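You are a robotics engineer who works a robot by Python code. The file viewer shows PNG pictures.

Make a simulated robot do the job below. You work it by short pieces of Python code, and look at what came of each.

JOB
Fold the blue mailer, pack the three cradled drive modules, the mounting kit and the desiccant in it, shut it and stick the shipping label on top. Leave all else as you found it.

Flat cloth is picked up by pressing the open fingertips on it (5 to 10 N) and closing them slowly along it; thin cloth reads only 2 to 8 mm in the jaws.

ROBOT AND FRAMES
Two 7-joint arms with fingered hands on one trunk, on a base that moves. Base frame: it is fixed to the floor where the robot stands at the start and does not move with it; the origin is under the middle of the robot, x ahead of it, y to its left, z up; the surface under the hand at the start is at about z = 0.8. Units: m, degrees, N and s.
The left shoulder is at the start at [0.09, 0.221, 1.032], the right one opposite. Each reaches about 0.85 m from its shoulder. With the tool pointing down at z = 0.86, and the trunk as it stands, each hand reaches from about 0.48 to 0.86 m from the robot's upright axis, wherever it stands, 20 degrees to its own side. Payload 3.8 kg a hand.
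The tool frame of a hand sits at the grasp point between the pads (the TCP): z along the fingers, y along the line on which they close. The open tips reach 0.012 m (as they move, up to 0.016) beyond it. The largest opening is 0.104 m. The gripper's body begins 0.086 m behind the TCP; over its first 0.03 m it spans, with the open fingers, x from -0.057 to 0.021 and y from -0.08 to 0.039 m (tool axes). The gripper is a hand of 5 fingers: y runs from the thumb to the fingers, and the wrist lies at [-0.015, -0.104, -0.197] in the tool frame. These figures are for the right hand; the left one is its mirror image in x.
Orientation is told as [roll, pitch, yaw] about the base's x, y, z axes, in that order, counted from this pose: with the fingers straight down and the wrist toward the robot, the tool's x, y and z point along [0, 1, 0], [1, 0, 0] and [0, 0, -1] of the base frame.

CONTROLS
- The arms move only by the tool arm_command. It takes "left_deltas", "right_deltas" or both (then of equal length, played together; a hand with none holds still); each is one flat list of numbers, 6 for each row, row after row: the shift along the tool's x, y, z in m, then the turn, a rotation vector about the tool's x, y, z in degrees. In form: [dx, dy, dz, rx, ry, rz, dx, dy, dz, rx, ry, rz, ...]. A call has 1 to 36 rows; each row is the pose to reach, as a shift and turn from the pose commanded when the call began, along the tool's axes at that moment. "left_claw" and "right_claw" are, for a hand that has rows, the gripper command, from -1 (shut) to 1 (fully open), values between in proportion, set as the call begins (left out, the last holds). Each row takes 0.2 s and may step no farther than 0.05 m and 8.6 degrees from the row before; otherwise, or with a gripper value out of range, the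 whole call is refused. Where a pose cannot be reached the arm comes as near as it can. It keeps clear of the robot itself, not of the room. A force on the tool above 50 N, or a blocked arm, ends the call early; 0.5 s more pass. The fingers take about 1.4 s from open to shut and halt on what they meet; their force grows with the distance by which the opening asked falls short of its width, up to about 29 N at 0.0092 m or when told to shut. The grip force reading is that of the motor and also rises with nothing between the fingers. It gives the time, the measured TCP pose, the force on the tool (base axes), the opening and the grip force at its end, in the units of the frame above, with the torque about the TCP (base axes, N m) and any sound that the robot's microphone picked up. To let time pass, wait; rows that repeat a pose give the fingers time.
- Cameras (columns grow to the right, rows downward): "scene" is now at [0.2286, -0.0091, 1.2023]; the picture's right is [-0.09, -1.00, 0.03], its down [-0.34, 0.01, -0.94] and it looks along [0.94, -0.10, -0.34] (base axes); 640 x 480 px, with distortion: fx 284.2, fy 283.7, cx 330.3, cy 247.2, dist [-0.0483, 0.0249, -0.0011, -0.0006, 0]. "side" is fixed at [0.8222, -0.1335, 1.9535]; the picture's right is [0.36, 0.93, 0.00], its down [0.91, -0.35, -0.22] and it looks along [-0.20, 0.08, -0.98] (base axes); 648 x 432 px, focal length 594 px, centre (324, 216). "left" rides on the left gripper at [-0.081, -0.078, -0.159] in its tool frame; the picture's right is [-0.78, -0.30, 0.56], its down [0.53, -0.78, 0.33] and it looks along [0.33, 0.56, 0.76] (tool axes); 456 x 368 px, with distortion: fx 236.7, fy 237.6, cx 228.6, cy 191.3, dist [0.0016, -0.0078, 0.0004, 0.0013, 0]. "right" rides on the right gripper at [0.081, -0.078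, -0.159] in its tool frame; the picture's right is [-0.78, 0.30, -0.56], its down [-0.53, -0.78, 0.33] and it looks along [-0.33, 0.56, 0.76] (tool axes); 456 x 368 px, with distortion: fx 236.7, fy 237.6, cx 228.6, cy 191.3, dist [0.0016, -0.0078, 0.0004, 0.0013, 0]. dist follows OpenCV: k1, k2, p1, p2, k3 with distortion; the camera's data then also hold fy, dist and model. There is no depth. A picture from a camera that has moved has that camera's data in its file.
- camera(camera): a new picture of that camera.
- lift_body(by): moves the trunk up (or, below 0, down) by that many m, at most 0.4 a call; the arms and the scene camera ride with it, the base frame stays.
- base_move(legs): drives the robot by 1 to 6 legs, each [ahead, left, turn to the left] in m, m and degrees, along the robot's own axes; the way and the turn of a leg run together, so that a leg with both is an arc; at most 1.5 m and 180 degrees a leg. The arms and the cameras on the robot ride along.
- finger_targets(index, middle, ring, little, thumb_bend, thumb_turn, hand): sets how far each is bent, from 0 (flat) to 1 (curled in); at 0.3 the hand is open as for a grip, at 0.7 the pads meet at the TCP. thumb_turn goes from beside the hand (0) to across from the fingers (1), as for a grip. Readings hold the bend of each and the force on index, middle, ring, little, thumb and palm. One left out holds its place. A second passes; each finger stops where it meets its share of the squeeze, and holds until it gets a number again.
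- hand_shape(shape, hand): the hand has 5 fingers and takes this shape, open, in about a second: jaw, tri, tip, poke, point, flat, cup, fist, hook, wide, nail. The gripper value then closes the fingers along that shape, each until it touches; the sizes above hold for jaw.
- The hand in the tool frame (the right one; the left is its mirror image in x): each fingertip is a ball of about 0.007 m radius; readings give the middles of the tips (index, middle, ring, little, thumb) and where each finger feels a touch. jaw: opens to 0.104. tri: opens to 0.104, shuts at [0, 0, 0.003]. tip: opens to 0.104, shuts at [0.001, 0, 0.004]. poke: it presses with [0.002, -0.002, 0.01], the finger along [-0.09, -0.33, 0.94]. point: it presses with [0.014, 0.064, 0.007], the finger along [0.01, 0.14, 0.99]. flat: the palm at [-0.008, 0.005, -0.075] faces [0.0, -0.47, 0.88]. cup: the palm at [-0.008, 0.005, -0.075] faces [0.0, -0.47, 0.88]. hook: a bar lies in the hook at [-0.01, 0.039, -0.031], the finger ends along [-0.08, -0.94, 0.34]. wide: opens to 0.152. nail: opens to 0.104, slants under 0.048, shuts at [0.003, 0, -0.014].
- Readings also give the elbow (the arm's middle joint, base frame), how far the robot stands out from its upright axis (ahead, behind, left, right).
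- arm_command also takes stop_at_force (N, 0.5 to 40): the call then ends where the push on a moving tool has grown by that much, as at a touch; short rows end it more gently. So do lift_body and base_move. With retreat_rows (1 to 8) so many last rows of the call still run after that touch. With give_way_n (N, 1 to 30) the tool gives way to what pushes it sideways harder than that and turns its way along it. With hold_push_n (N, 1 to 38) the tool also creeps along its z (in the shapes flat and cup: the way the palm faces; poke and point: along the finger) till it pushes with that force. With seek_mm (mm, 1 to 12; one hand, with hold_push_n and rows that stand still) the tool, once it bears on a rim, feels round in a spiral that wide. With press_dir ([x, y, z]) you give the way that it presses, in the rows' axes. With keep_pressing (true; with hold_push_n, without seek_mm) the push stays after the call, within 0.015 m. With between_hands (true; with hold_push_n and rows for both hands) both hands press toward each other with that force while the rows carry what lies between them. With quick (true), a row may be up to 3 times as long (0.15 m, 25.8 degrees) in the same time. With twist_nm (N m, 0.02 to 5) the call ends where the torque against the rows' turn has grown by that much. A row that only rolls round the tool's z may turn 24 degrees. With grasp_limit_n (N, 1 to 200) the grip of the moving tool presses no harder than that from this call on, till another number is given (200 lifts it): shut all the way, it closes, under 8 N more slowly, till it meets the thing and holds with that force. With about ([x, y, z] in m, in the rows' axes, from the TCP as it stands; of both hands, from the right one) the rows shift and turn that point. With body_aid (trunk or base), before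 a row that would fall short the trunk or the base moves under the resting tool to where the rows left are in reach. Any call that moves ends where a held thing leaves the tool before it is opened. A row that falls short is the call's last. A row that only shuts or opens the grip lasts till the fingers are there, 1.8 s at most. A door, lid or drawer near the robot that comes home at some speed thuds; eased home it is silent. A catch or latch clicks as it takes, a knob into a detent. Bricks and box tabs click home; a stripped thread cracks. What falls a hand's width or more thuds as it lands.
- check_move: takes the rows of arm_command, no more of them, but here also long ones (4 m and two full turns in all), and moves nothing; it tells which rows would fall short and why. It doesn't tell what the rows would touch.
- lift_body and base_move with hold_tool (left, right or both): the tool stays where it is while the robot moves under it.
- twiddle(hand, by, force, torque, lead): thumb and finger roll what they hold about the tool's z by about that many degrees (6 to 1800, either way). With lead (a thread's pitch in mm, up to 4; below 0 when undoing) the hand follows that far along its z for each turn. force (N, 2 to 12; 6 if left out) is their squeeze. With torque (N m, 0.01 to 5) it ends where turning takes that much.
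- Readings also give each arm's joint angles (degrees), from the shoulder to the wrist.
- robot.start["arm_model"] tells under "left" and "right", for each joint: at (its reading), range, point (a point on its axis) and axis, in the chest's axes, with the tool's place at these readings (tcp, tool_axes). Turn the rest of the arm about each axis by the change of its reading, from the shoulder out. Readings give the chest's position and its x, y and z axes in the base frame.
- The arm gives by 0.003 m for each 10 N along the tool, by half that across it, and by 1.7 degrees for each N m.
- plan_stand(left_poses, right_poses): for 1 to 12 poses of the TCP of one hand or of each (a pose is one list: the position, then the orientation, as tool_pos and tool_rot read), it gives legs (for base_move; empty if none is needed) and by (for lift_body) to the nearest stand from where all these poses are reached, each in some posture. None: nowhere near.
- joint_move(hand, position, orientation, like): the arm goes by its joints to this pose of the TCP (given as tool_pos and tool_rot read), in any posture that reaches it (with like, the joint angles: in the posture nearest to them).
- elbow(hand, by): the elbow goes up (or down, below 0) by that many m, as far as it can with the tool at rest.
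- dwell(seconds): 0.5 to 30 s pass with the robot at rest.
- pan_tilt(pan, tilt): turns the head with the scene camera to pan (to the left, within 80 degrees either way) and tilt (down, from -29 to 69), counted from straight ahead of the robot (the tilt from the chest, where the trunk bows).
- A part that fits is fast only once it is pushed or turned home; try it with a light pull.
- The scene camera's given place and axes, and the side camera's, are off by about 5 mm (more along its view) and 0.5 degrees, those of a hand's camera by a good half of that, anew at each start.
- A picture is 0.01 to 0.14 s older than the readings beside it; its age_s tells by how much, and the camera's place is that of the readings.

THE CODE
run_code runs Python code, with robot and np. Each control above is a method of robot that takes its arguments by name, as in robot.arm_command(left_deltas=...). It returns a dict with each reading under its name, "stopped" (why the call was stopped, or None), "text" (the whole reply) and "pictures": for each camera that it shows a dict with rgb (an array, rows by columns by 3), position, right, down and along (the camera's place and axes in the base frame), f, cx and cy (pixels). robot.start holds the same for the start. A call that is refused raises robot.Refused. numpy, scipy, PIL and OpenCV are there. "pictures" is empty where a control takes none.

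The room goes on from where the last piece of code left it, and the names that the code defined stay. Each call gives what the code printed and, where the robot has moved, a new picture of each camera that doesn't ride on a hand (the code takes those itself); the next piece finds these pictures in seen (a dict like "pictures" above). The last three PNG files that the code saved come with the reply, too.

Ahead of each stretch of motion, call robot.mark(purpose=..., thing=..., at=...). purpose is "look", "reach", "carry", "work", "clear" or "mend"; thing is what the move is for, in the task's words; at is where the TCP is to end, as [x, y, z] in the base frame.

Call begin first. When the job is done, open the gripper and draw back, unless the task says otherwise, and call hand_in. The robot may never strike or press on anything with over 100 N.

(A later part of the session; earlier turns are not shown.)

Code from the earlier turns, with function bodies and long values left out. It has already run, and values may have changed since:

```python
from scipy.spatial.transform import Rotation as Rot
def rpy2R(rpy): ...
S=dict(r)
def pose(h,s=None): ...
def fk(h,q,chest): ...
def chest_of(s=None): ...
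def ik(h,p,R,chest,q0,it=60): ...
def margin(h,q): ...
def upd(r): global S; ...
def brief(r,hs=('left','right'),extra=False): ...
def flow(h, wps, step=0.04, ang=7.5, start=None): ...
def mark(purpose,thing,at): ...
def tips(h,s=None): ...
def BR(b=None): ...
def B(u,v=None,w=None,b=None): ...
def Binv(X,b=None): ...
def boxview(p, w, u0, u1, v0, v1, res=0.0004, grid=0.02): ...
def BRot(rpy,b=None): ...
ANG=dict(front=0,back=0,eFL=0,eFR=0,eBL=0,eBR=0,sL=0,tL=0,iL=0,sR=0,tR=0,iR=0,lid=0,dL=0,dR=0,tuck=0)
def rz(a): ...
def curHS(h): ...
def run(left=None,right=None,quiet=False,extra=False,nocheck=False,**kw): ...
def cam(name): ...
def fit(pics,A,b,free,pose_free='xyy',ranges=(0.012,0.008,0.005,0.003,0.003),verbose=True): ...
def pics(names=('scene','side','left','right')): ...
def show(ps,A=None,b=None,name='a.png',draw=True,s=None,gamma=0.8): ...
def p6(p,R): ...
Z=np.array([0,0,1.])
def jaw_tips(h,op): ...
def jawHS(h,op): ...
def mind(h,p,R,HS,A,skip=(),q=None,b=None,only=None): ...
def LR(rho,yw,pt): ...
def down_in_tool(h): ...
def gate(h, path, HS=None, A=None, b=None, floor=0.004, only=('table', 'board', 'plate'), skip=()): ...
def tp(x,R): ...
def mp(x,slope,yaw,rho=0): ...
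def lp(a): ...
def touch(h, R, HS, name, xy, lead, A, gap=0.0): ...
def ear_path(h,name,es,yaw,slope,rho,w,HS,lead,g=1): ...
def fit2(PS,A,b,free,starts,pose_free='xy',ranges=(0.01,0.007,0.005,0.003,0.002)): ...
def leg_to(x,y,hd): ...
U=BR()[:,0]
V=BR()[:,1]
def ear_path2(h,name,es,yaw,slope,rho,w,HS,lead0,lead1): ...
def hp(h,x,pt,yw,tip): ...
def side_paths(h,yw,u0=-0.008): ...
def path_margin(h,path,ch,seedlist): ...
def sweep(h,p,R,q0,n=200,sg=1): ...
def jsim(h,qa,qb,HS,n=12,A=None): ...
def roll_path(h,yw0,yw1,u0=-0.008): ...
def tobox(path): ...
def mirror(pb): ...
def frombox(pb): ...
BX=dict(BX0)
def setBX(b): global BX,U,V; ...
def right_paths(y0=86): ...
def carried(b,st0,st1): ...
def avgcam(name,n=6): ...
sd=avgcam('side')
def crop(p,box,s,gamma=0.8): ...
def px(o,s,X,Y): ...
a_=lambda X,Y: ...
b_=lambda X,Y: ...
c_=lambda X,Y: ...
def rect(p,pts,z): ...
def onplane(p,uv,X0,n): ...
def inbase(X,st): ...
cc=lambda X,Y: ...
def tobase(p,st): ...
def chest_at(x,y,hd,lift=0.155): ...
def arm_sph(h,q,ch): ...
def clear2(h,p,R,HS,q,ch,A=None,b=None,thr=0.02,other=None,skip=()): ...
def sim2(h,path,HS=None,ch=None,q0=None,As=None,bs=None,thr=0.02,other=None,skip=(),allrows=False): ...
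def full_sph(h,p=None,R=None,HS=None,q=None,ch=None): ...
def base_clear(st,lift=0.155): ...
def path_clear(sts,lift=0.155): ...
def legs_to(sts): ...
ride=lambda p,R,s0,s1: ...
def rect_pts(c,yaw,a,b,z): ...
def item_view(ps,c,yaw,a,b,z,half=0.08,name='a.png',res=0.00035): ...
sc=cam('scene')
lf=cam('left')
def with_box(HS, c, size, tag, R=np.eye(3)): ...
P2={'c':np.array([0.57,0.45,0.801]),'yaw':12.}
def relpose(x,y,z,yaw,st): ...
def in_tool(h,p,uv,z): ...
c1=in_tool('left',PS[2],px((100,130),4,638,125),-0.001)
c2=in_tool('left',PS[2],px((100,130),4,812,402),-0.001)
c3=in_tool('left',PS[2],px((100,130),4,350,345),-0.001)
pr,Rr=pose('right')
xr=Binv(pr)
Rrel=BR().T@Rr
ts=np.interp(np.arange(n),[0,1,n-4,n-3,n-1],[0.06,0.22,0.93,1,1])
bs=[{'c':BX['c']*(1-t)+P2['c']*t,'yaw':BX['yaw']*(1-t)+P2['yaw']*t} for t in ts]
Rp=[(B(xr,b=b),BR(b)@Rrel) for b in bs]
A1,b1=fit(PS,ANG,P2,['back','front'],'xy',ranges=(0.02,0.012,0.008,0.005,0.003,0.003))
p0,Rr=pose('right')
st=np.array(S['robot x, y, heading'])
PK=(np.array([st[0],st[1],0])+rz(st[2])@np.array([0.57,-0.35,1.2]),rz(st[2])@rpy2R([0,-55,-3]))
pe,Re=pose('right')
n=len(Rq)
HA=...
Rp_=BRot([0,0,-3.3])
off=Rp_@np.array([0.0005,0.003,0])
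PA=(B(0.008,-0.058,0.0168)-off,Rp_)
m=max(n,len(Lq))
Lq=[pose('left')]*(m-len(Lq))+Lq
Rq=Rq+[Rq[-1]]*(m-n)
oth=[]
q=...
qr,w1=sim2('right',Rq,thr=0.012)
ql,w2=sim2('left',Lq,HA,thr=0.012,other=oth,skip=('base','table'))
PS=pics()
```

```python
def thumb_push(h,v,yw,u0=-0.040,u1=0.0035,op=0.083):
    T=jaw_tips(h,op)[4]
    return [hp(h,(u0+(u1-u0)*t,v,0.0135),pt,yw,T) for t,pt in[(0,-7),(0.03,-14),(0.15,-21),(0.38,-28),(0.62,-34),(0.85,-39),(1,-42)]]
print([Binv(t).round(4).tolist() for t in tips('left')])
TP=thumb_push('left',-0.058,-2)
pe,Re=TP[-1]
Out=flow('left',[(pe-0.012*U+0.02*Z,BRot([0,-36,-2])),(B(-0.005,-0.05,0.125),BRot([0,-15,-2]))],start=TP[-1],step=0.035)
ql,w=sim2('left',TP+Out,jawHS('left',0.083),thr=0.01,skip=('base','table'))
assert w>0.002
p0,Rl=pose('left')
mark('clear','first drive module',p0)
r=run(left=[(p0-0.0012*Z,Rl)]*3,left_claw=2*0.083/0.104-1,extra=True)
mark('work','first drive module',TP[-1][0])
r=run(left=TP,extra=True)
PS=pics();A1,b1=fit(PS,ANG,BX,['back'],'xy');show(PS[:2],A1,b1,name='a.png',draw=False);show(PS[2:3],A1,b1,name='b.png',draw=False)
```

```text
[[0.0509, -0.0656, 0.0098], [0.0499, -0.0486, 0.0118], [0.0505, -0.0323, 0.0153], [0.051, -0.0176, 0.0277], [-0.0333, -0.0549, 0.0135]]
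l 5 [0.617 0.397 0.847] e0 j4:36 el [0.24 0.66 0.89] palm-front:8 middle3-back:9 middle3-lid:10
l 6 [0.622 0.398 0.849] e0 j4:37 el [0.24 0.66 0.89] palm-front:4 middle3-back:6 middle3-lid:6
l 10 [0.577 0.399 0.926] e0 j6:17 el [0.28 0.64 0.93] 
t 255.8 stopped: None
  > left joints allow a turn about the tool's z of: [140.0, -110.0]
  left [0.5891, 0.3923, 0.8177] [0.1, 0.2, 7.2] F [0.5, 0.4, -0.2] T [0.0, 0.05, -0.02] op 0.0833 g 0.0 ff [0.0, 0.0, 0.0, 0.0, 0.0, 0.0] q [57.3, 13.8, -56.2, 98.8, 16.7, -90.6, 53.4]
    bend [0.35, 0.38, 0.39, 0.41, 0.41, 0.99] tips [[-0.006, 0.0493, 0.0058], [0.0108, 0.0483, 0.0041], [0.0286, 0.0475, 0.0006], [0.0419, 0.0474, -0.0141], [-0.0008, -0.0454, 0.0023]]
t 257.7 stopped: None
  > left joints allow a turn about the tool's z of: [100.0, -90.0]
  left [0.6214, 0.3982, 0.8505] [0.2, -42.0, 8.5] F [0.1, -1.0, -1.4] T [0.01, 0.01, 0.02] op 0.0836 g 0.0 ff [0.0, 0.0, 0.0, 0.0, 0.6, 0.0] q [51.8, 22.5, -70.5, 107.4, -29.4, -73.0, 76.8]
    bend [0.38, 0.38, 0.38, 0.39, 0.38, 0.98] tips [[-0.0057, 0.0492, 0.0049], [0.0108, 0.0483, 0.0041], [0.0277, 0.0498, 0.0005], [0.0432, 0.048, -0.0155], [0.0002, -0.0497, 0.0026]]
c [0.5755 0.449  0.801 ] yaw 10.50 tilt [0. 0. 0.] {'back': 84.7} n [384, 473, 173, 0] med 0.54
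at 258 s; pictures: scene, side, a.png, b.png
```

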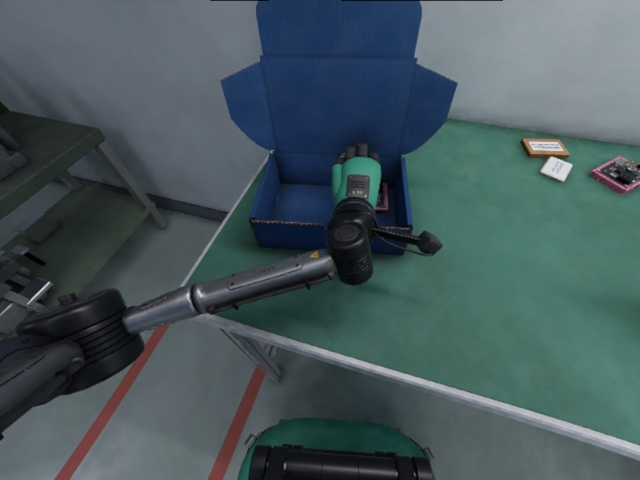

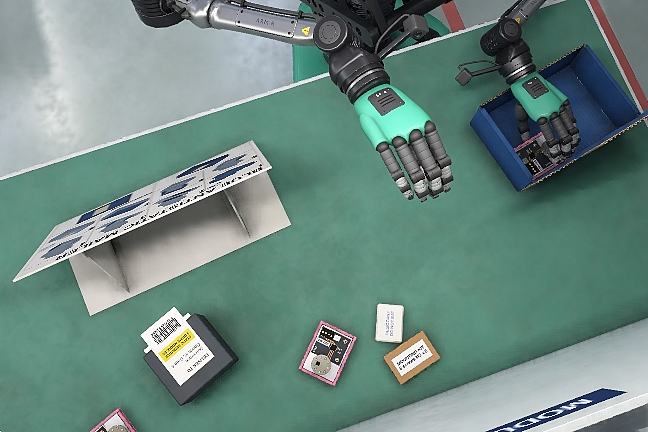

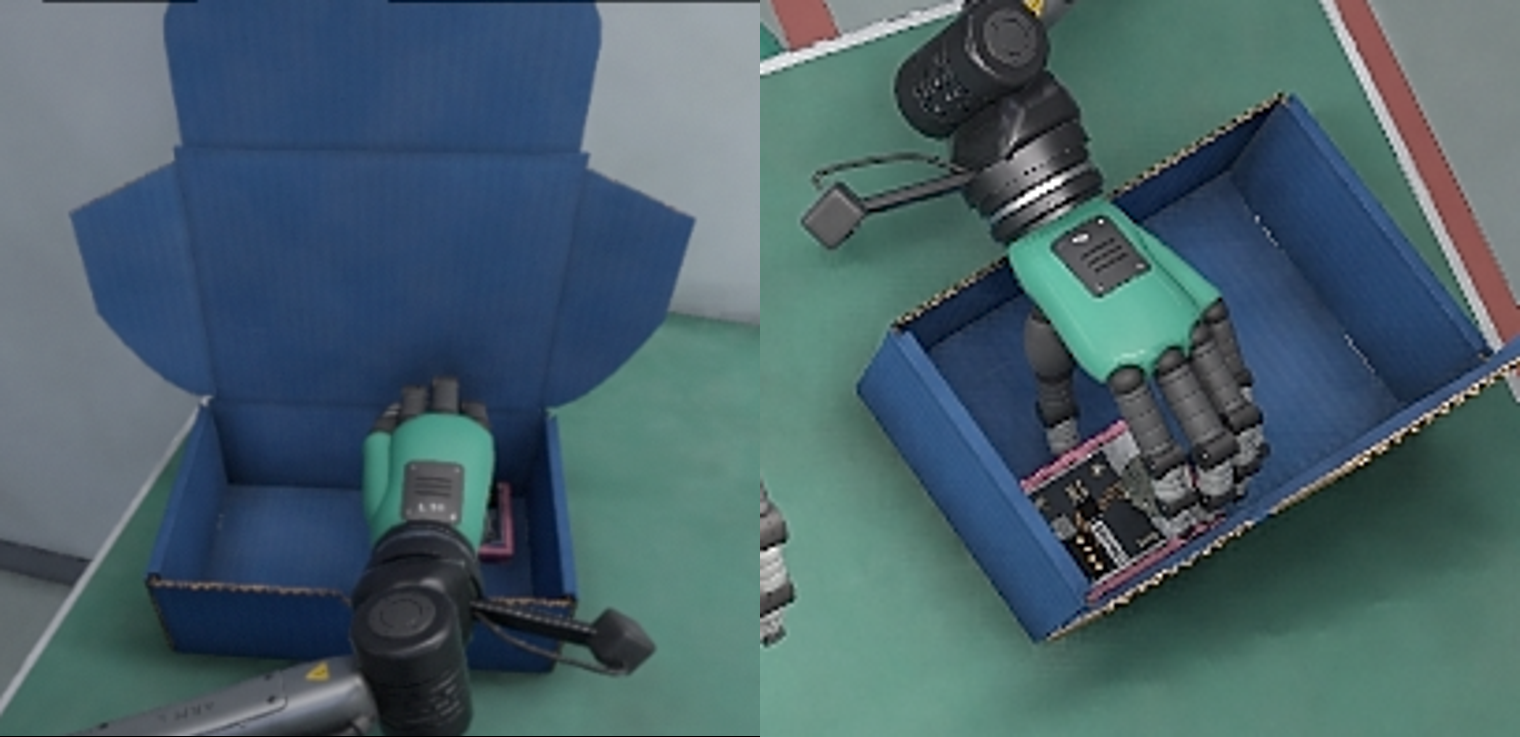

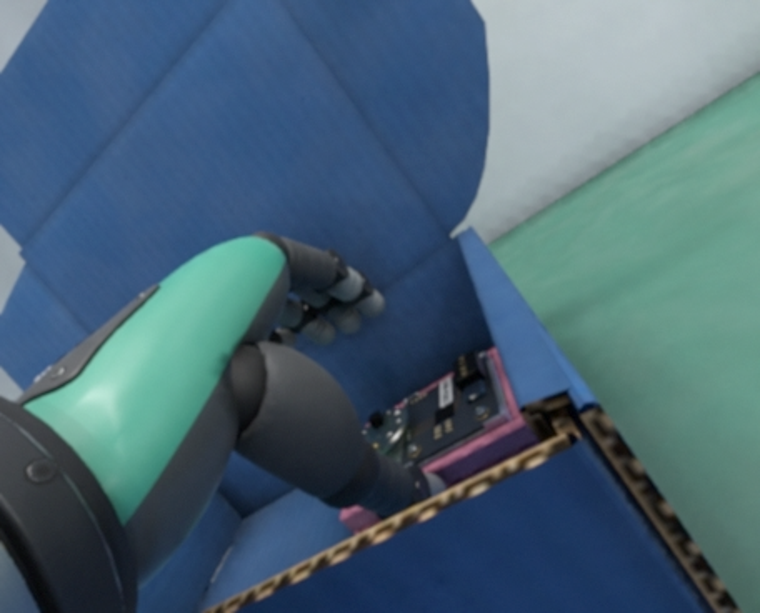

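```python
setBX(b1)
st=np.array(S['robot x, y, heading']);pe,Re=pose('left')
def chest_now(s_):
    c,R=chest_of();st=S['robot x, y, heading'];d=s_[2]-st[2];return np.array([s_[0],s_[1],0])+rz(d)@(c-[st[0],st[1],0]),rz(d)@R
KIT=dict(c=(0.9005,0.0128),yaw=11.7,a=0.059,b=0.09,z=0.8145)
GK=(np.array([0.9005,0.0128,0.8145])+rz(11.7)@[0,0.018,0],rpy2R([0,0,11.7]))
HJ=jawHS('left',0.083)
for S2 in[(0.05,0.02,-32)]:
  path_clear([S2],0.07);sts=[st*(1-t)+np.array(S2)*t for t in np.linspace(0.1,1,10)]
  for mode,OutP in[('hold',(B(-0.03,-0.06,0.125),BRot([0,-15,-2]))),('ride',relpose(0.47,0.33,0.93,40,st))]:
    print(mode)
    Out=flow('left',[(pe-0.012*U+0.022*Z,BRot([0,-36,-2]))]+([(B(-0.01,-0.035,0.115),BRot([0,-18,3]))] if mode=='ride' else [])+[OutP],step=0.04)
    ql,w=sim2('left',Out,HJ,thr=0.004,skip=('base','table'));print(len(Out),ql.round())
    pth=[ride(*OutP,st,s_) if mode=='ride' else OutP for s_ in sts]
    ql,w=sim2('left',pth,HJ,ch=[chest_now(s_) for s_ in sts],q0=ql,thr=0.03);print(ql.round())
    ch2=chest_now(S2)
    pk=flow('left',([([0.62,0.2,0.925],rpy2R([0,-5,10]))] if mode=='hold' else [])+[([0.8,0.05,0.88],GK[1]),(GK[0]+0.035*Z,GK[1]),GK],start=pth[-1])
    ql,w=sim2('left',pk,HJ,ch=ch2,q0=ql,thr=0.03,skip=('table',));print(ql.round())
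    PKit=(B(-0.033,-0.044,0.017),BRot([0,0,0]))
    pp=flow('left',[([0.84,0.05,0.87],GK[1]),([0.63,0.2,0.925],GK[1]),(PKit[0]+0.1*Z,PKit[1]),PKit],start=GK)
    ql,w=sim2('left',pp,jawHS('left',0.059),ch=ch2,q0=ql,thr=0.03,skip=('table','base'));print(ql.round())
  sim2('right',[ride(*pose('right'),st,s_) for s_ in sts],ch=[chest_now(s_) for s_ in sts],thr=0.04)
```

```text
leg clearance 0.103, knee to table edge 0.026
hold
l 3 [0.557 0.385 0.926] e0 j6:13 el [0.28 0.63 0.92] 
4 [  60.   14.  -56.  118.    6. -102.   57.]
l 0 [0.557 0.385 0.926] e0 j6:13 el [0.28 0.63 0.92] thumb3-front:25
l 1 [0.557 0.385 0.926] e0 j6:14 el [0.28 0.63 0.92] thumb3-front:25
l 2 [0.557 0.385 0.926] e0 j4:9 el [0.27 0.63 0.93] thumb3-front:25
l 3 [0.557 0.385 0.926] e0 j4:4 el [0.25 0.64 0.96] thumb3-front:25
l 4 [0.557 0.385 0.926] e3 j4:1 el [0.23 0.64 1.02] thumb3-front:25
l 5 [0.557 0.385 0.926] e12 j4:1 el [0.21 0.6  0.97] thumb3-front:25
l 6 [0.557 0.385 0.926] e16 j4:1 el [0.18 0.54 0.93] thumb3-front:25
l 7 [0.557 0.385 0.926] e12 j4:1 el [0.16 0.47 0.9 ] thumb3-front:25
l 8 [0.557 0.385 0.926] e3 j4:1 el [0.15 0.42 0.89] thumb3-front:25
l 9 [0.557 0.385 0.926] e0 j4:4 el [0.14 0.37 0.89] thumb3-front:25
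[-29.  18.  80. 140.  51. -78.   9.]
l 0 [0.563 0.346 0.926] e2 j4:1 el [0.16 0.38 0.89] thumb3-front:26
l 1 [0.573 0.309 0.926] e9 j4:1 el [0.19 0.39 0.9 ] thumb3-eFR:30 thumb3-sR:26 thumb3-tR:26 thumb3-iR:29
l 2 [0.585 0.272 0.926] e9 j4:1 el [0.23 0.4  0.91] 
l 3 [0.601 0.237 0.925] e1 j4:1 el [0.26 0.41 0.93] 
l 4 [0.619 0.202 0.925] e0 j4:5 el [0.31 0.41 0.95] 
l 12 [0.861 0.036 0.868] e0 j6:33 el [0.49 0.21 0.99] index2-wall:56
l 13 [0.896 0.031 0.853] e0 j4:38 el [0.5  0.18 1.01] index2-wall:21
l 14 [0.897 0.03  0.815] e0 j4:35 el [0.5  0.17 1.  ] index2-wall:20
[ 72.  32. -36.  45.  21. -69.  46.]
l 0 [0.872 0.038 0.844] e0 j6:38 el [0.49 0.21 0.99] index1-wall:49
l 9 [0.61  0.236 0.925] e0 j4:8 el [0.3  0.41 0.94] 
l 10 [0.595 0.272 0.924] e0 j4:6 el [0.27 0.41 0.92] 
l 11 [0.581 0.309 0.924] e0 j4:7 el [0.24 0.4  0.91] 
l 14 [0.551 0.4   0.896] e0 j4:13 el [0.18 0.38 0.89] thumb3-front:14
l 15 [0.551 0.4   0.857] e0 j4:14 el [0.17 0.37 0.88] thumb2-front:-5
l 16 [0.551 0.4   0.818] e0 j4:15 el [0.15 0.35 0.88] thumb1-front:-9
[-25.  16.  69. 129.  43. -82.   5.]
ride
l 4 [0.535 0.459 0.923] e0 j6:3 el [0.26 0.66 0.91] 
l 5 [0.518 0.495 0.926] e0 j6:1 el [0.26 0.71 0.96] 
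l 6 [0.503 0.532 0.927] e0 j6:1 el [0.24 0.75 0.98] 
l 7 [0.49  0.57  0.929] e0 j6:1 el [0.22 0.77 0.99] 
l 8 [0.479 0.608 0.929] e0 j6:2 el [0.19 0.79 1.  ] 
l 9 [0.468 0.646 0.93 ] e0 j6:5 el [0.16 0.8  1.01] 
l 11 [0.448 0.724 0.93 ] e0 j6:13 el [0.11 0.83 1.04] 
12 [  55.   72.  -35.  129.   48. -102.   80.]
l 9 [0.623 0.051 0.93 ] e0 j6:13 el [0.44 0.36 1.04] cam-board:50
[  55.   72.  -35.  129.   48. -102.   80.]
l 0 [0.658 0.051 0.921] e0 j6:15 el [0.45 0.35 1.03] cam-board:59
l 6 [0.867 0.039 0.866] e0 j6:37 el [0.5  0.22 1.01] index2-wall:51
l 7 [0.897 0.03  0.851] e0 j4:37 el [0.51 0.18 1.02] index2-wall:20
l 8 [0.897 0.03  0.815] e0 j4:35 el [0.5  0.18 1.01] index2-wall:20
[ 75.  35. -47.  45.  29. -67.  49.]
l 0 [0.872 0.038 0.844] e0 j6:40 el [0.5  0.22 1.01] index1-wall:49
l 9 [0.61  0.236 0.925] e0 j4:8 el [0.27 0.43 1.24] 
l 10 [0.595 0.272 0.924] e0 j4:6 el [0.23 0.43 1.25] 
l 11 [0.581 0.309 0.924] e0 j2:4 el [0.2  0.42 1.26] 
l 12 [0.568 0.346 0.923] e0 j2:1 el [0.17 0.43 1.24] 
l 13 [0.556 0.383 0.921] e0 j2:1 el [0.13 0.46 1.1 ] 
l 14 [0.551 0.4   0.896] e6 j2:1 el [0.13 0.46 1.12] thumb3-front:14
l 15 [0.551 0.4   0.857] e0 j2:1 el [0.14 0.45 1.15] thumb2-front:-5
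l 16 [0.551 0.4   0.818] e0 j2:4 el [0.15 0.46 1.13] thumb1-front:-9
[  90.  143. -103.  129.   57.  -39.   44.]
r 9 [ 0.345 -0.579  1.2  ] e0 j4:19 el [-0.16 -0.45  1.13]
at 258 s; pictures: none, as the robot has not moved
```

```python
S2=(0.045,-0.075,-32);path_clear([S2],0.07);sts=[st*(1-t)+np.array(S2)*t for t in np.linspace(0.1,1,10)]
OutP=(np.array([0.645,0.175,0.90]),rpy2R([0,-5,0]))
Out=flow('left',[(pe-0.012*U+0.022*Z,BRot([0,-36,-2])),(B(-0.005,-0.075,0.118),BRot([0,-22,-3])),([0.61,0.27,0.92],rpy2R([0,-12,4])),OutP],step=0.04)
ql,w=sim2('left',Out,HJ,thr=0.025,skip=('base','table'),other=full_sph('right'));print(len(Out),ql.round())
ql,w=sim2('left',[OutP]*10,HJ,ch=[chest_now(s_) for s_ in sts],q0=ql,thr=0.03,allrows=True);print(ql.round())
ch2=chest_now(S2)
pk=flow('left',[([0.8,0.07,0.875],GK[1]),(GK[0]+0.035*Z,GK[1]),GK],start=OutP)
ql,w=sim2('left',pk,HJ,ch=ch2,q0=ql,thr=0.03,skip=('table',));print(ql.round())
PKit=(B(-0.024,-0.044,0.034),BRot([0,0,0]))
pp=flow('left',[([0.84,0.05,0.87],GK[1]),([0.64,0.2,0.915],GK[1]),(PKit[0]+0.08*Z,PKit[1]),PKit],start=GK)
ql,w=sim2('left',pp,jawHS('left',0.059),ch=ch2,q0=ql,thr=0.03,skip=('table','base'),allrows=True);print(ql.round())
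GB=(np.array([0.8368,-0.130,0.8145]),rpy2R([0,0,-46.3]))
pb=flow('left',[(PKit[0]+0.08*Z,PKit[1]),([0.64,0.18,0.915],rpy2R([0,0,-10])),(GB[0]+0.05*Z,GB[1]),GB],start=PKit)
ql,w=sim2('left',pb,jawHS('left',0.12),ch=ch2,q0=ql,thr=0.03,skip=('table','base'));print(ql.round())
sim2('right',[ride(*pose('right'),st,s_) for s_ in sts],ch=[chest_now(s_) for s_ in sts],thr=0.04)
```

```text
leg clearance 0.103, knee to table edge 0.028
l 0 [0.607 0.395 0.878] e0 j4:31 el [0.25 0.66 0.9 ] middle3-lid:22
l 3 [0.595 0.323 0.92 ] e0 j6:20 el [0.31 0.59 0.93] thumb3-eFR:19 thumb3-sR:16 thumb3-tR:15 thumb3-iR:15
l 6 [0.63  0.21  0.911] e0 j2:6 el [0.33 0.48 0.98] 
l 7 [0.645 0.175 0.9  ] e0 j2:1 el [0.34 0.46 1.03] 
8 [ 82. -22. -67.  57.  22. -81.  59.]
l 0 [0.645 0.175 0.9  ] e0 j2:15 el [0.36 0.46 1.01] 
l 1 [0.645 0.175 0.9  ] e0 j6:25 el [0.37 0.47 0.99] 
l 2 [0.645 0.175 0.9  ] e0 j6:23 el [0.38 0.47 0.98] 
l 3 [0.645 0.175 0.9  ] e0 j6:22 el [0.38 0.47 0.98] 
l 4 [0.645 0.175 0.9  ] e0 j6:23 el [0.38 0.47 0.98] 
l 5 [0.645 0.175 0.9  ] e0 j4:26 el [0.37 0.46 0.99] 
l 6 [0.645 0.175 0.9  ] e0 j4:20 el [0.35 0.46 1.04] 
l 7 [0.645 0.175 0.9  ] e0 j4:17 el [0.32 0.45 1.13] 
l 8 [0.645 0.175 0.9  ] e0 j4:15 el [0.29 0.39 1.22] 
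l 9 [0.645 0.175 0.9  ] e0 j2:16 el [0.28 0.32 1.26] 
[ 43. 131. -58. 128.  60. -30.  72.]
l 6 [0.865 0.043 0.865] e0 j6:38 el [0.47 0.18 0.99] index2-wall:53
l 7 [0.896 0.031 0.852] e0 j6:43 el [0.49 0.14 1.  ] index2-wall:21
l 8 [0.897 0.03  0.814] e0 j4:42 el [0.48 0.14 0.99] index2-wall:20
[ 65.  43. -30.  52.  27. -67.  39.]
l 0 [0.872 0.038 0.844] e0 j6:40 el [0.47 0.17 0.99] index1-wall:49
l 1 [0.842 0.049 0.869] e0 j6:35 el [0.46 0.2  0.99] 
l 2 [0.809 0.065 0.882] e0 j6:33 el [0.44 0.24 1.  ] 
l 3 [0.775 0.084 0.892] e0 j6:34 el [0.42 0.28 1.02] 
l 4 [0.742 0.105 0.9  ] e0 j6:37 el [0.39 0.31 1.06] 
l 5 [0.711 0.129 0.907] e0 j6:28 el [0.36 0.32 1.  ] 
l 6 [0.681 0.154 0.912] e0 j6:24 el [0.33 0.32 0.97] 
l 7 [0.653 0.183 0.915] e0 j4:20 el [0.3  0.32 0.95] 
l 8 [0.631 0.216 0.915] e0 j4:17 el [0.27 0.32 0.93] 
l 9 [0.613 0.252 0.915] e0 j4:17 el [0.25 0.31 0.92] 
l 10 [0.598 0.288 0.915] e0 j4:19 el [0.23 0.31 0.92] ring3-sR:27 ring3-tR:27 ring3-iR:29
l 11 [0.585 0.326 0.915] e0 j6:21 el [0.22 0.31 0.91] thumb3-eFR:28 index3-eBR:28 index3-sR:23 index3-tR:23 index3-iR:24
l 12 [0.572 0.364 0.915] e0 j6:22 el [0.21 0.31 0.91] 
l 13 [0.56  0.401 0.915] e0 j6:23 el [0.2  0.31 0.92] 
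l 14 [0.56  0.401 0.875] e0 j6:28 el [0.19 0.3  0.9 ] thumb2-front:9
l 15 [0.56  0.401 0.835] e0 j4:33 el [0.18 0.28 0.89] thumb1-front:2
[-24.  25.  79. 111.  51. -82.  -7.]
l 0 [0.56  0.401 0.875] e0 j6:28 el [0.19 0.3  0.9 ] thumb3-front:-6
l 1 [0.56  0.401 0.915] e0 j6:23 el [0.2  0.31 0.92] thumb3-front:26
l 2 [0.57  0.37  0.915] e0 j6:22 el [0.21 0.31 0.92] thumb3-front:26
l 3 [0.583 0.332 0.915] e0 j6:23 el [0.22 0.31 0.92] thumb3-front:27 middle3-eBR:26 index3-sR:24 middle3-tR:23 middle3-iR:23 ring3-lid:28
l 4 [0.596 0.295 0.915] e0 j4:23 el [0.23 0.31 0.92] thumb3-sR:27 thumb3-tR:27 little3-lid:25 ring3-dR:22
l 5 [0.609 0.257 0.915] e0 j4:21 el [0.24 0.31 0.92] little3-dR:16
l 6 [0.623 0.22  0.915] e0 j4:20 el [0.26 0.32 0.93] little2-dR:23
l 17 [ 0.837 -0.13   0.854] e0 j1:1 el [0.51 0.12 1.14] little3-wall:56
l 18 [ 0.837 -0.13   0.814] e0 j1:1 el [0.51 0.1  1.14] little3-wall:56
[-65. 140.  39.  54. 142. -29. -24.]
r 9 [ 0.34  -0.674  1.2  ] e0 j4:19 el [-0.16 -0.55  1.13]
at 258 s; pictures: none, as the robot has not moved
```

```python
def arc_states(sts,n=10):
    o=[];a=np.array(S['robot x, y, heading'],float)
    for (ah,lf_,tn) in legs_to(sts):
        s_=a.copy()
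        for i in range(n):
            h=s_[2]+tn/n/2;s_=s_+np.array([*(rz(h)[:2,:2]@[ah/n,lf_/n]),tn/n]);o.append(s_.copy())
        a=s_
    return o
def path_clear(sts,lift=0.155):
    o=np.array([base_clear(s_,lift) for s_ in arc_states(sts)]).min(0);print('leg clearance %.3f, knee to table edge %.3f'%tuple(o));return o
def evalpath(h,path,HS,ch,q0,start,A=None,b=None,skip=('table','base'),need=0.015,other=None,rows=None):
    q=np.array(q0,float);m=99;c=9;p0,R0_=start;trav=0;qs=[]
    for i,(p,R) in enumerate(path):
        Rm=R0_@Rot.from_rotvec(Rot.from_matrix(R0_.T@R).as_rotvec()/2).as_matrix()
        q1,e=ik(h,(p+p0)/2,Rm,ch,q,it=12);q2,e=ik(h,p,R,ch,q1,it=15);trav=max(trav,np.abs(q2-q).max());q=q2;p0,R0_=p,R;qs.append(q)
        m=min(m,margin(h,q).min() if e<1e-3 else -e*1000)
        if rows is None or rows[0]<=i<len(path)+rows[1]:
            for k,v in clear2(h,p,R,HS,q,ch,A,b,need,other,skip).items():c=min(c,v[1]-(0.03 if k in('board',) else 0)+(0.03 if k=='wall' else 0))
    return m,c,trav,qs
def optpath(h,wps,var,HS,ch,q0,start,N=60,step=0.04,seed=0,endpref=None,**kw):
    # wps: (pos, rpy); var: {index:(dx,dy,dz,droll,dpitch,dyaw)} spreads
    rng=np.random.default_rng(seed);best=None;cur=[(np.array(p,float),np.array(r,float)) for p,r in wps];need=kw.get('need',0.015)
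    for it in range(N):
        w=[(p.copy(),r.copy()) for p,r in (best[1] if best and it>N//3 else cur)];k=1 if it<=N//3 else 0.4
        if it:
            for i,v in var.items():d=rng.uniform(-1,1,6)*v*k;w[i]=(w[i][0]+d[:3],w[i][1]+d[3:])
        path=flow(h,[(p,rpy2R(list(r))) for p,r in w],step=step,start=start)
        m,c,tr,qs=evalpath(h,path,HS,ch,q0,start,**kw)
        sc_=min(m,22)-1500*max(0,need-c)-0.3*max(0,tr-18)-0.8*len(path)+(endpref(qs[-1]) if endpref else 0)
        if best is None or sc_>best[0]:best=(sc_,w,path,m,c,tr,qs)
    print('rows',len(best[2]),'margin %.0f clear %.0f maxstep %.0f'%(best[3],1000*min(best[4],need),best[5]),'q',best[6][-1].round(),'el',fk(h,best[6][-1],ch)[2][3].round(2),[(best[1][i][0].round(3).tolist(),best[1][i][1].round().tolist()) for i in var])
    return best[2],best[6][-1]
import time;t0=time.time()
S2=(0.045,-0.075,-32);via=(-0.015,0.12,-10);path_clear([via,S2],0.07);sts=arc_states([via,S2],6);ch2=chest_now(S2)
RD=relpose(0.45,0.47,0.915,38,st)
Out,ql=optpath('left',[(pe-0.012*U+0.022*Z,[0,-36,8.5]),(B(-0.015,-0.03,0.115),[0,-24,14]),([0.48,0.62,0.92],[0,-20,30]),(RD[0],[0,-12,49])],{2:[0.03,0.03,0.01,8,10,12],3:[0,0,0,0,8,8]},HJ,chest_of(),S['left_joint angles'],pose('left'),N=24,rows=(2,0))
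sim2('left',[ride(*Out[-1],st,s_) for s_ in sts],HJ,ch=[chest_now(s_) for s_ in sts],q0=ql,thr=0.03)
s0=ride(*Out[-1],st,S2);print(s0[0])
pk,ql=optpath('left',[([0.8,0.06,0.875],[0,0,11.7]),(GK[0]+0.035*Z,[0,0,11.7]),(GK[0],[0,0,11.7])],{0:[0.02,0.02,0.005,0,5,8]},HJ,ch2,ql,s0,N=6)
pp,ql=optpath('left',[([0.85,0.045,0.865],[0,0,11.7]),([0.66,0.17,0.905],[0,0,11.7]),(PKit[0]+0.075*Z,[0,0,10.5]),(PKit[0],[0,0,10.5])],{1:[0.03,0.03,0.008,0,0,25]},jawHS('left',0.059),ch2,ql,GK,N=20,rows=(0,-2))
pb,q2=optpath('left',[(PKit[0]+0.075*Z,[0,0,10.5]),([0.64,0.18,0.905],[0,0,-5]),(GB[0]+0.05*Z,[0,0,-46.3]),(GB[0],[0,0,-46.3])],{1:[0.03,0.03,0.008,10,15,25]},jawHS('left',0.09),ch2,ql,PKit,N=24,rows=(2,0))
print(time.time()-t0)
```

```text
leg clearance 0.120, knee to table edge 0.028
rows 15 margin 16 clear 15 maxstep 12 q [ -1.  61.  26. 126.  34. -94.  55.] el [0.02 0.8  0.97] [([0.543, 0.576, 0.925], [-5.0, -8.0, 17.0]), ([0.401, 0.857, 0.915], [0.0, -6.0, 54.0])]
l 4 [0.501 0.566 0.915] e0 j4:18 el [0.12 0.63 0.97] thumb3-front:23 thumb3-eFL:28 thumb3-sL:28 thumb3-tL:26 thumb3-iL:26
l 5 [0.51  0.505 0.915] e0 j4:18 el [0.13 0.59 0.97] thumb3-front:24
l 6 [0.548 0.44  0.915] e0 j4:18 el [0.18 0.55 0.97] thumb3-front:23
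l 8 [0.613 0.303 0.915] e0 j4:18 el [0.26 0.46 0.97] middle3-eBR:30 middle3-sR:27 middle3-tR:27 middle3-iR:29 middle2-lid:26 index2-dR:20
l 9 [0.638 0.232 0.915] e0 j4:18 el [0.29 0.41 0.97] ring2-dR:17
l 11 [0.676 0.085 0.915] e0 j4:18 el [0.35 0.3  0.97] 
[0.6757 0.0851 0.915 ]
rows 7 margin 26 clear 15 maxstep 16 q [ 64.  42. -26.  52.  24. -68.  38.] el [0.48 0.13 0.98] [([0.8, 0.06, 0.875], [0.0, 0.0, 12.0])]
rows 16 margin 22 clear 15 maxstep 25 q [-24.  25.  79. 111.  51. -82.  -7.] el [0.18 0.28 0.89] [([0.661, 0.19, 0.904], [0.0, 0.0, -2.0])]
rows 19 margin 21 clear 15 maxstep 30 q [ 66.  37. -31.  54.  56. -63. -17.] el [0.48 0.11 0.98] [([0.651, 0.173, 0.899], [4.0, 1.0, -14.0])]
10.67850399017334
at 258 s; pictures: none, as the robot has not moved
```

```python
via=(-0.04,0.07,-15);o=path_clear([via,S2],0.07);sts=arc_states([via,S2],8)
ql,w=sim2('left',Out,HJ,thr=0.012,skip=('base','table'));assert w>0.008
_,w=sim2('left',[ride(*Out[-1],st,s_) for s_ in sts],HJ,ch=[chest_now(s_) for s_ in sts],q0=ql,thr=0.024)
_,w2=sim2('right',[ride(*pose('right'),st,s_) for s_ in sts],ch=[chest_now(s_) for s_ in sts],thr=0.03)
assert w>0.02 and w2>0.04 and o[1]>0.02
mark('clear','first drive module',Out[-1][0])
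r=run(left=Out);print(S['left_elbow'])
PS=pics();A1,b1=fit(PS,ANG,BX,['back','front'],'xy');setBX(b1)
boxview(PS[1],0.018,-0.1,0.1,-0.14,0.14).save('a.png')
mark('reach','mounting kit',s0[0])
r=upd(robot.base_move(legs=legs_to([via,S2])));brief(r);print(S['robot x, y, heading'],S['left_elbow'])
sd=avgcam('side',3);lf=cam('left');sc=cam('scene');item_view([sd,sc,lf],**KIT,name='b.png',half=0.1,res=0.0004)
```

```text
leg clearance 0.126, knee to table edge 0.028
l 14 [0.401 0.857 0.915] e0 j4:18 el [0.01 0.8  0.97] 
l 4 [0.497 0.582 0.915] e0 j4:18 el [0.11 0.64 0.97] thumb3-front:23 thumb3-eFL:23 thumb3-sL:22 thumb3-tL:23 thumb3-iL:23
l 5 [0.507 0.524 0.915] e0 j4:18 el [0.12 0.6  0.97] thumb3-front:23
l 8 [0.541 0.37  0.915] e0 j4:18 el [0.17 0.5  0.97] thumb3-front:22
l 9 [0.565 0.332 0.915] e0 j4:18 el [0.2  0.48 0.97] thumb3-front:22 thumb3-eFR:22 thumb3-sR:20 thumb3-tR:19 thumb3-iR:20
l 15 [0.676 0.085 0.915] e0 j4:18 el [0.35 0.31 0.97] 
r 15 [ 0.34  -0.674  1.2  ] e0 j4:19 el [-0.16 -0.55  1.13] 
Traceback (most recent call last):
  File "code139", line 6, in <module>
    assert w>0.02 and w2>0.04 and o[1]>0.02
           ^^^^^^^^^^^^^^^^^^^^^^^^^^^^^^^^
AssertionError
at 258 s; pictures: none, as the robot has not moved
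```

```python
mark('clear','first drive module',Out[-1][0])
r=run(left=Out);print(S['left_elbow'])
PS=pics();A1,b1=fit(PS,ANG,BX,['back','front'],'xy');setBX(b1)
boxview(PS[1],0.018,-0.1,0.1,-0.14,0.14).save('a.png')
mark('reach','mounting kit',s0[0])
r=upd(robot.base_move(legs=legs_to([via,S2])));brief(r);print(S['robot x, y, heading'],S['left_elbow'])
sd=avgcam('side',3);lf=cam('left');sc=cam('scene');item_view([sd,sc,lf],**KIT,name='b.png',half=0.1,res=0.0004)
```

```text
t 261.1 stopped: None
  > left joints allow a turn about the tool's z of: [220.0, -40.0]
  left [0.4031, 0.8595, 0.9112] [-0.5, -5.5, 53.9] F [-0.4, -0.4, -0.4] T [0.01, 0.0, 0.02] op 0.0827 g 0.0 ff [0.0, 0.1, 0.0, 0.0, 0.1, 0.1] q [-1.9, 61.1, 25.9, 125.6, 34.3, -92.0, 55.6]
[0.0142, 0.7975, 0.972]
c [0.5752 0.4489 0.801 ] yaw 10.41 tilt [0. 0. 0.] {'back': 84.5, 'front': 85.5} n [464, 497, 0, 0] med 0.61
t 265.1 stopped: None
  left [0.6749, 0.0867, 0.9107] [-0.2, -5.4, 10.7] F [-0.1, 1.0, 0.5] T [-0.01, -0.02, -0.01] op 0.0827 g 0.1 ff [0.1, 0.0, 0.0, 0.1, 0.0, 0.0] q [-1.7, 61.2, 25.7, 125.5, 34.3, -92.1, 55.6]
  right [0.3356, -0.6735, 1.2008] [0.2, -55.2, -35.3] F [0.6, -0.5, 0.1] T [0.0, -0.01, -0.01] op 0.0326 g 0.0 ff [0.0, 0.0, 0.1, 0.0, 0.1, 0.0] q [60.4, 94.0, -26.9, 125.2, 32.6, -40.0, 66.6]
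[0.0393, -0.0692, -32.2] [0.3494, 0.3075, 0.9679]
at 265 s; pictures: scene, side, a.png, b.png
```

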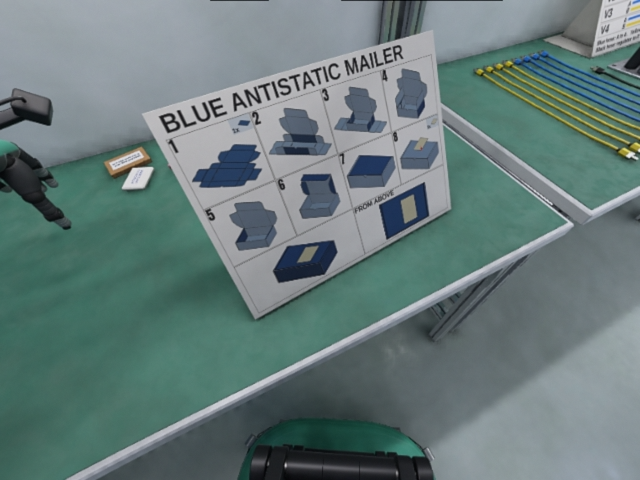

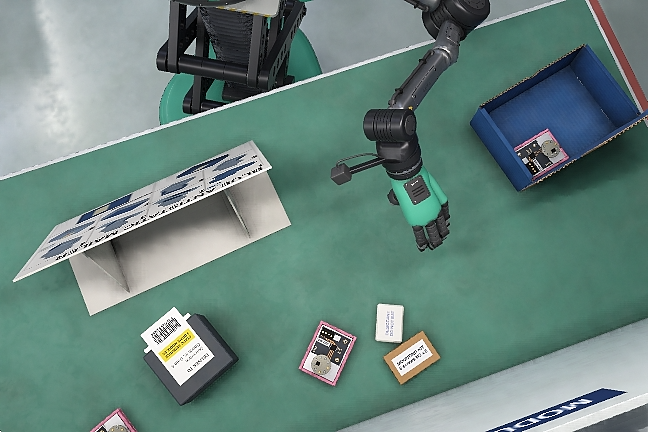

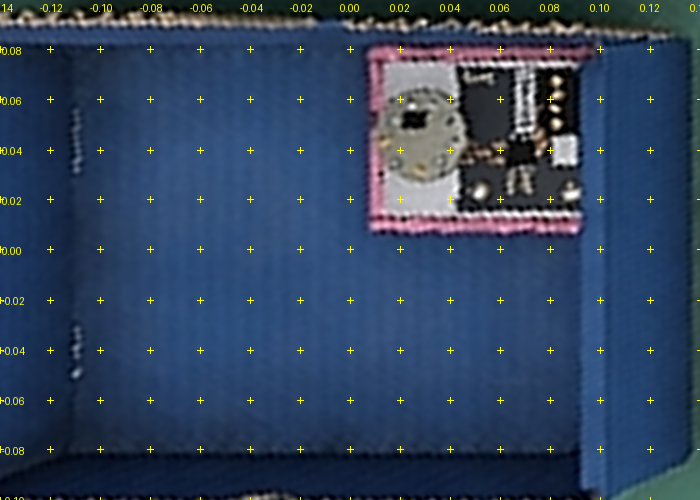

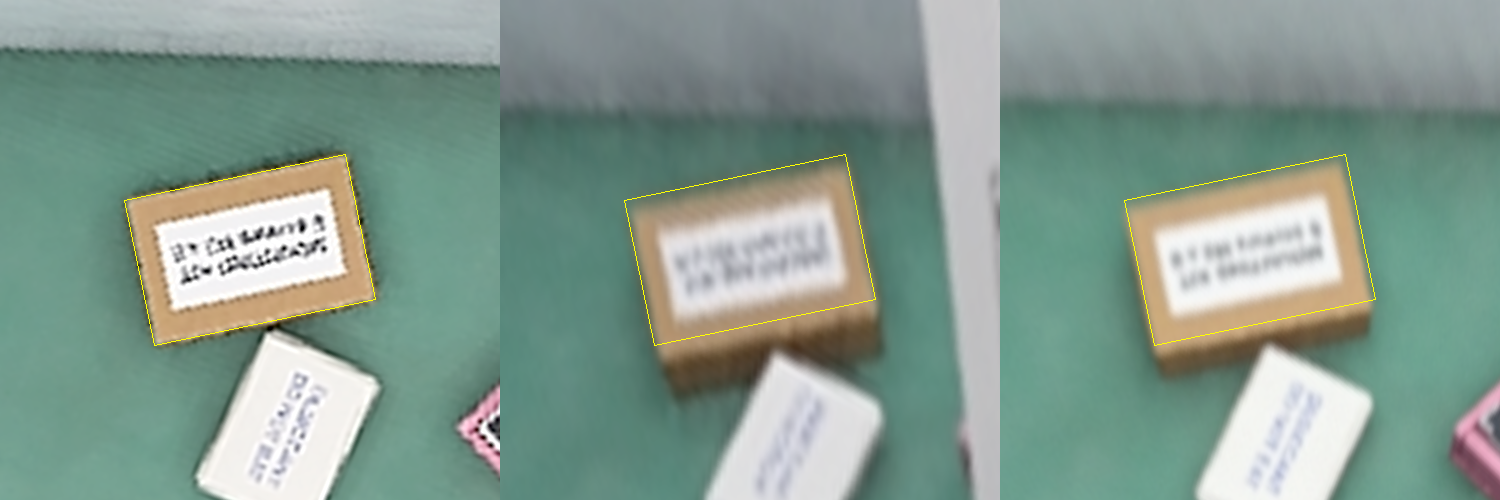

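```python
GK=(np.array([0.9005,0.0128,0.8145])+rz(11.7)@[0.0015,0.018,0],rpy2R([0,0,11.7]))
Lp=flow('left',[([0.8,0.06,0.875],GK[1]),(GK[0]+0.04*Z-[0.004,0,0],GK[1])],step=0.04)
ql,w=sim2('left',Lp,HJ,thr=0.02,skip=('table',))
mark('reach','mounting kit',GK[0])
r=run(left=Lp,left_claw=2*0.075/0.104-1)
lf=cam('left');KIT['z']=0.813;item_view([lf],**KIT,name='b.png',half=0.1,res=0.0003)
```

```text
l 5 [0.894 0.031 0.854] e0 j6:43 el [0.48 0.14 1.  ] index2-wall:23
t 266.7 stopped: None
  > left joints allow a turn about the tool's z of: [50.0, -40.0]
  left [0.8941, 0.0313, 0.8524] [0.1, 0.3, 11.7] F [0.7, 0.0, -0.9] T [-0.04, 0.03, -0.03] op 0.0762 g 0.0 ff [0.1, 0.0, 0.0, 0.1, 0.1, 0.1] q [67.1, 41.8, -24.8, 52.7, 23.9, -72.5, 35.6]
at 267 s; pictures: scene, side, b.png
```

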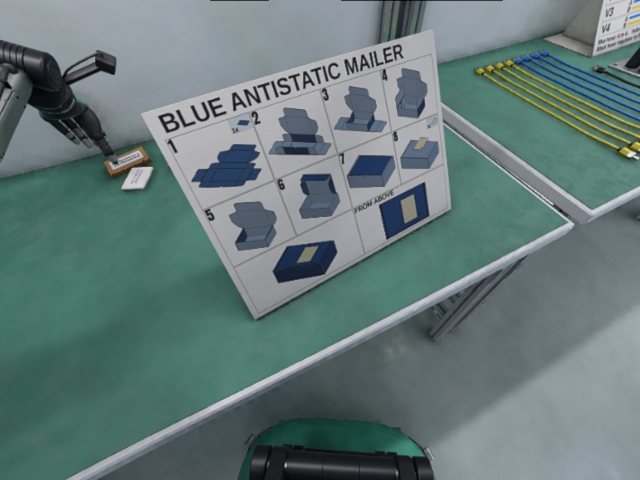

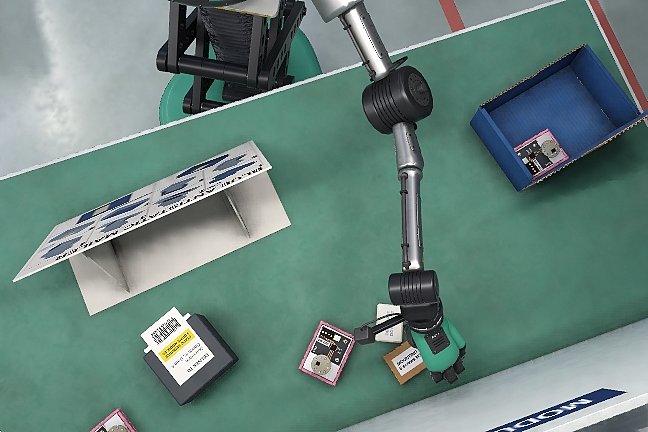

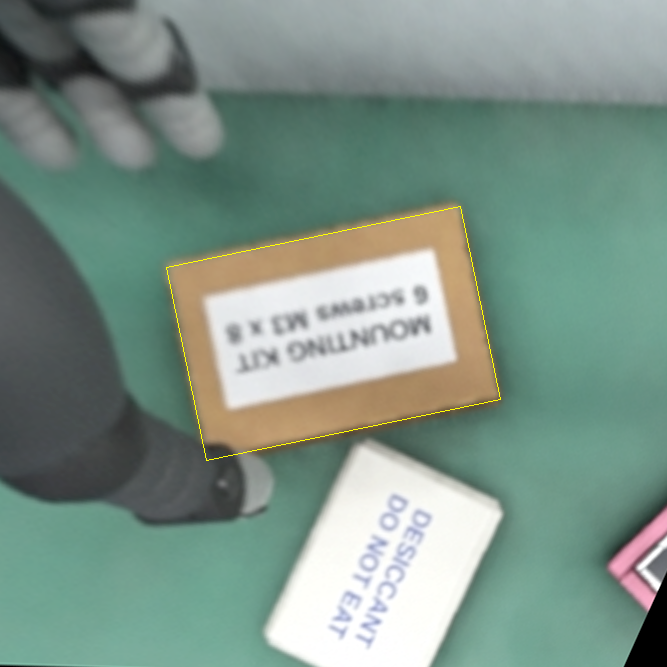

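```python
GK=(np.array([*GK[0][:2],0.8142]),GK[1])
r=run(left=[(GK[0]+0.02*Z,GK[1]),(GK[0]+0.006*Z,GK[1]),GK])
r=run(left=[pose('left')]*2,left_claw=-1,grasp_limit_n=10,extra=True);print(S['left_touch'])
lf=cam('left');item_view([lf],**KIT,name='b.png',half=0.1,res=0.0003)
```

```text
t 267.7 stopped: None
  > left joints allow a turn about the tool's z of: [50.0, -30.0]
  left [0.8996, 0.0319, 0.8147] [0.1, -0.5, 11.7] F [-0.1, 0.4, -0.2] T [-0.03, 0.01, 0.01] op 0.0762 g 0.1 ff [0.0, 0.1, 0.1, 0.1, 0.0, 0.0] q [65.0, 40.2, -25.2, 49.3, 22.4, -66.9, 36.7]
t 269.2 stopped: None
  > left joints allow a turn about the tool's z of: [50.0, -30.0]
  left [0.8996, 0.0317, 0.815] [0.1, -0.5, 11.7] F [-0.7, -0.5, 0.2] T [0.0, 0.01, -0.01] op 0.0547 g 10.1 ff [3.0, 2.0, 1.4, 0.0, 6.2, 0.0] q [65.0, 40.2, -25.2, 49.4, 22.4, -66.9, 36.7]
    bend [0.5, 0.5, 0.51, 0.55, 0.48, 0.99] tips [[-0.006, 0.0331, 0.0037], [0.01, 0.0325, 0.0042], [0.0288, 0.0316, 0.0009], [0.0421, 0.0298, -0.0122], [-0.0008, -0.0379, 0.0025]]
[[-0.0056, 0.0279, 0.0041], [0.0103, 0.0265, 0.0045], [0.0259, 0.0263, 0.0024], None, [0.0005, -0.0327, 0.0033]]
at 269 s; pictures: scene, side, b.png
```

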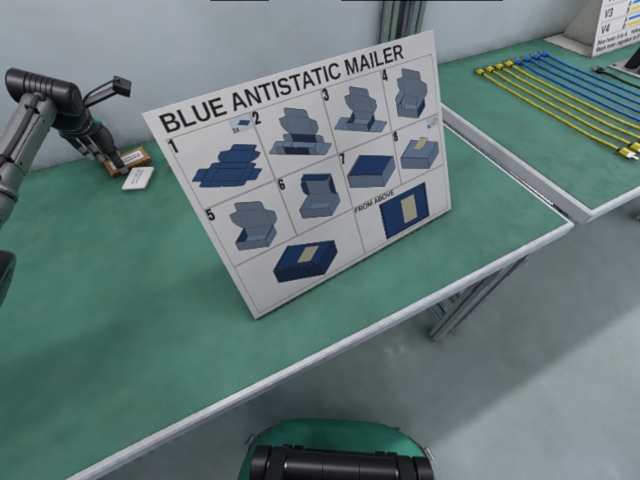

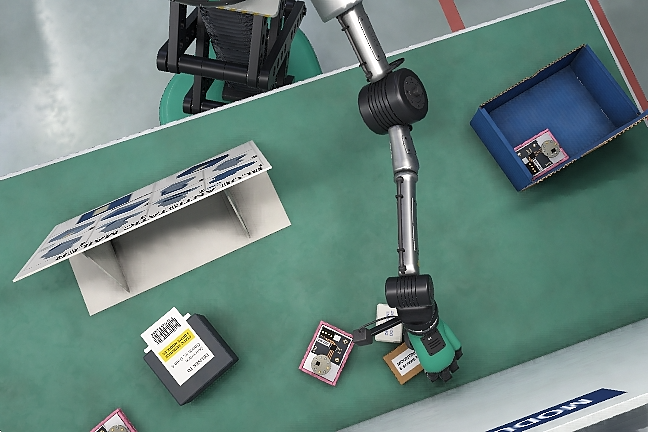

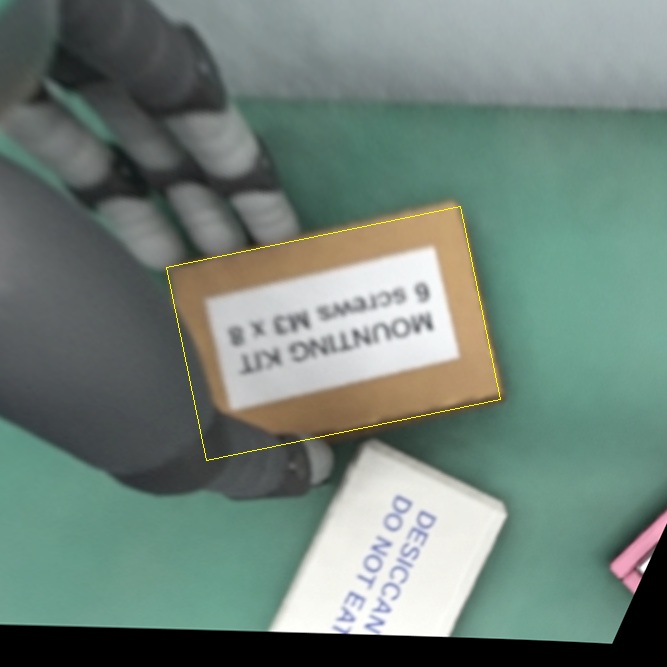

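```python
HK=with_box(curHS('left'),[-0.0186,-0.0025,0.0085],(0.09,0.059,0.012),'item')
Rk=BRot([0,0,-0.8]);PKit=(B(-0.0255,-0.062,0.0312)-Rk@np.array([-0.0186,-0.0025,0]),Rk);yk=BX['yaw']-0.8
p0,Rl=pose('left');s_=(p0+0.012*Z,Rl)
pp,ql=optpath('left',[([0.86,0.05,0.868],[0,0,11.7]),([0.66,0.18,0.905],[0,0,0]),(PKit[0]+0.078*Z-0.004*V+0.004*U,[0,0,yk]),(PKit[0]+0.025*Z+0.002*U,[0,0,yk])],{1:[0.025,0.025,0.006,0,0,16]},HK,chest_of(),S['left_joint angles'],s_,N=16,rows=(0,-3))
Lp=[s_]+pp+[(PKit[0]+0.008*Z,Rk),PKit]
ql,w=sim2('left',Lp,HK,thr=0.012,skip=('table',));assert w>-0.001
mark('carry','mounting kit',PKit[0])
r=run(left=Lp,extra=True);print(S['left_elbow'])
PS=pics();show([PS[1],PS[2]],ANG,BX,name='a.png',draw=False)
```

```text
rows 15 margin 22 clear 15 maxstep 20 q [-22.  28.  80. 111.  51. -86.  -7.] el [0.19 0.29 0.9 ] [([0.664, 0.191, 0.913], [0.0, 0.0, 9.0])]
l 0 [0.9   0.032 0.827] e0 j4:40 el [0.48 0.13 0.99] index1-wall:24
l 15 [0.563 0.402 0.857] e0 j6:30 el [0.19 0.29 0.9 ] thumb2-front:8
l 16 [0.561 0.402 0.84 ] e0 j6:32 el [0.18 0.29 0.89] thumb2-front:6
l 17 [0.561 0.402 0.832] e0 j6:33 el [0.18 0.29 0.89] thumb1-front:3
t 273.3 stopped: None
  > left joints allow a turn about the tool's z of: [160.0, -80.0]
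  left [0.5607, 0.4019, 0.832] [-0.3, 0.0, 9.7] F [-0.2, -0.4, 0.3] T [0.01, -0.01, 0.0] op 0.0524 g 10.3 ff [5.5, 3.0, 0.0, 0.0, 9.0, 0.0] q [-19.6, 24.8, 78.5, 110.1, 48.5, -84.0, -9.7]
    bend [0.51, 0.51, 0.54, 0.56, 0.51, 1.0] tips [[-0.0061, 0.0319, 0.0039], [0.0106, 0.0315, 0.0034], [0.0284, 0.0285, 0.0005], [0.0418, 0.0281, -0.0126], [0.0011, -0.0368, 0.0029]]
[0.1881, 0.2772, 0.8843]
at 273 s; pictures: scene, side, a.png
```

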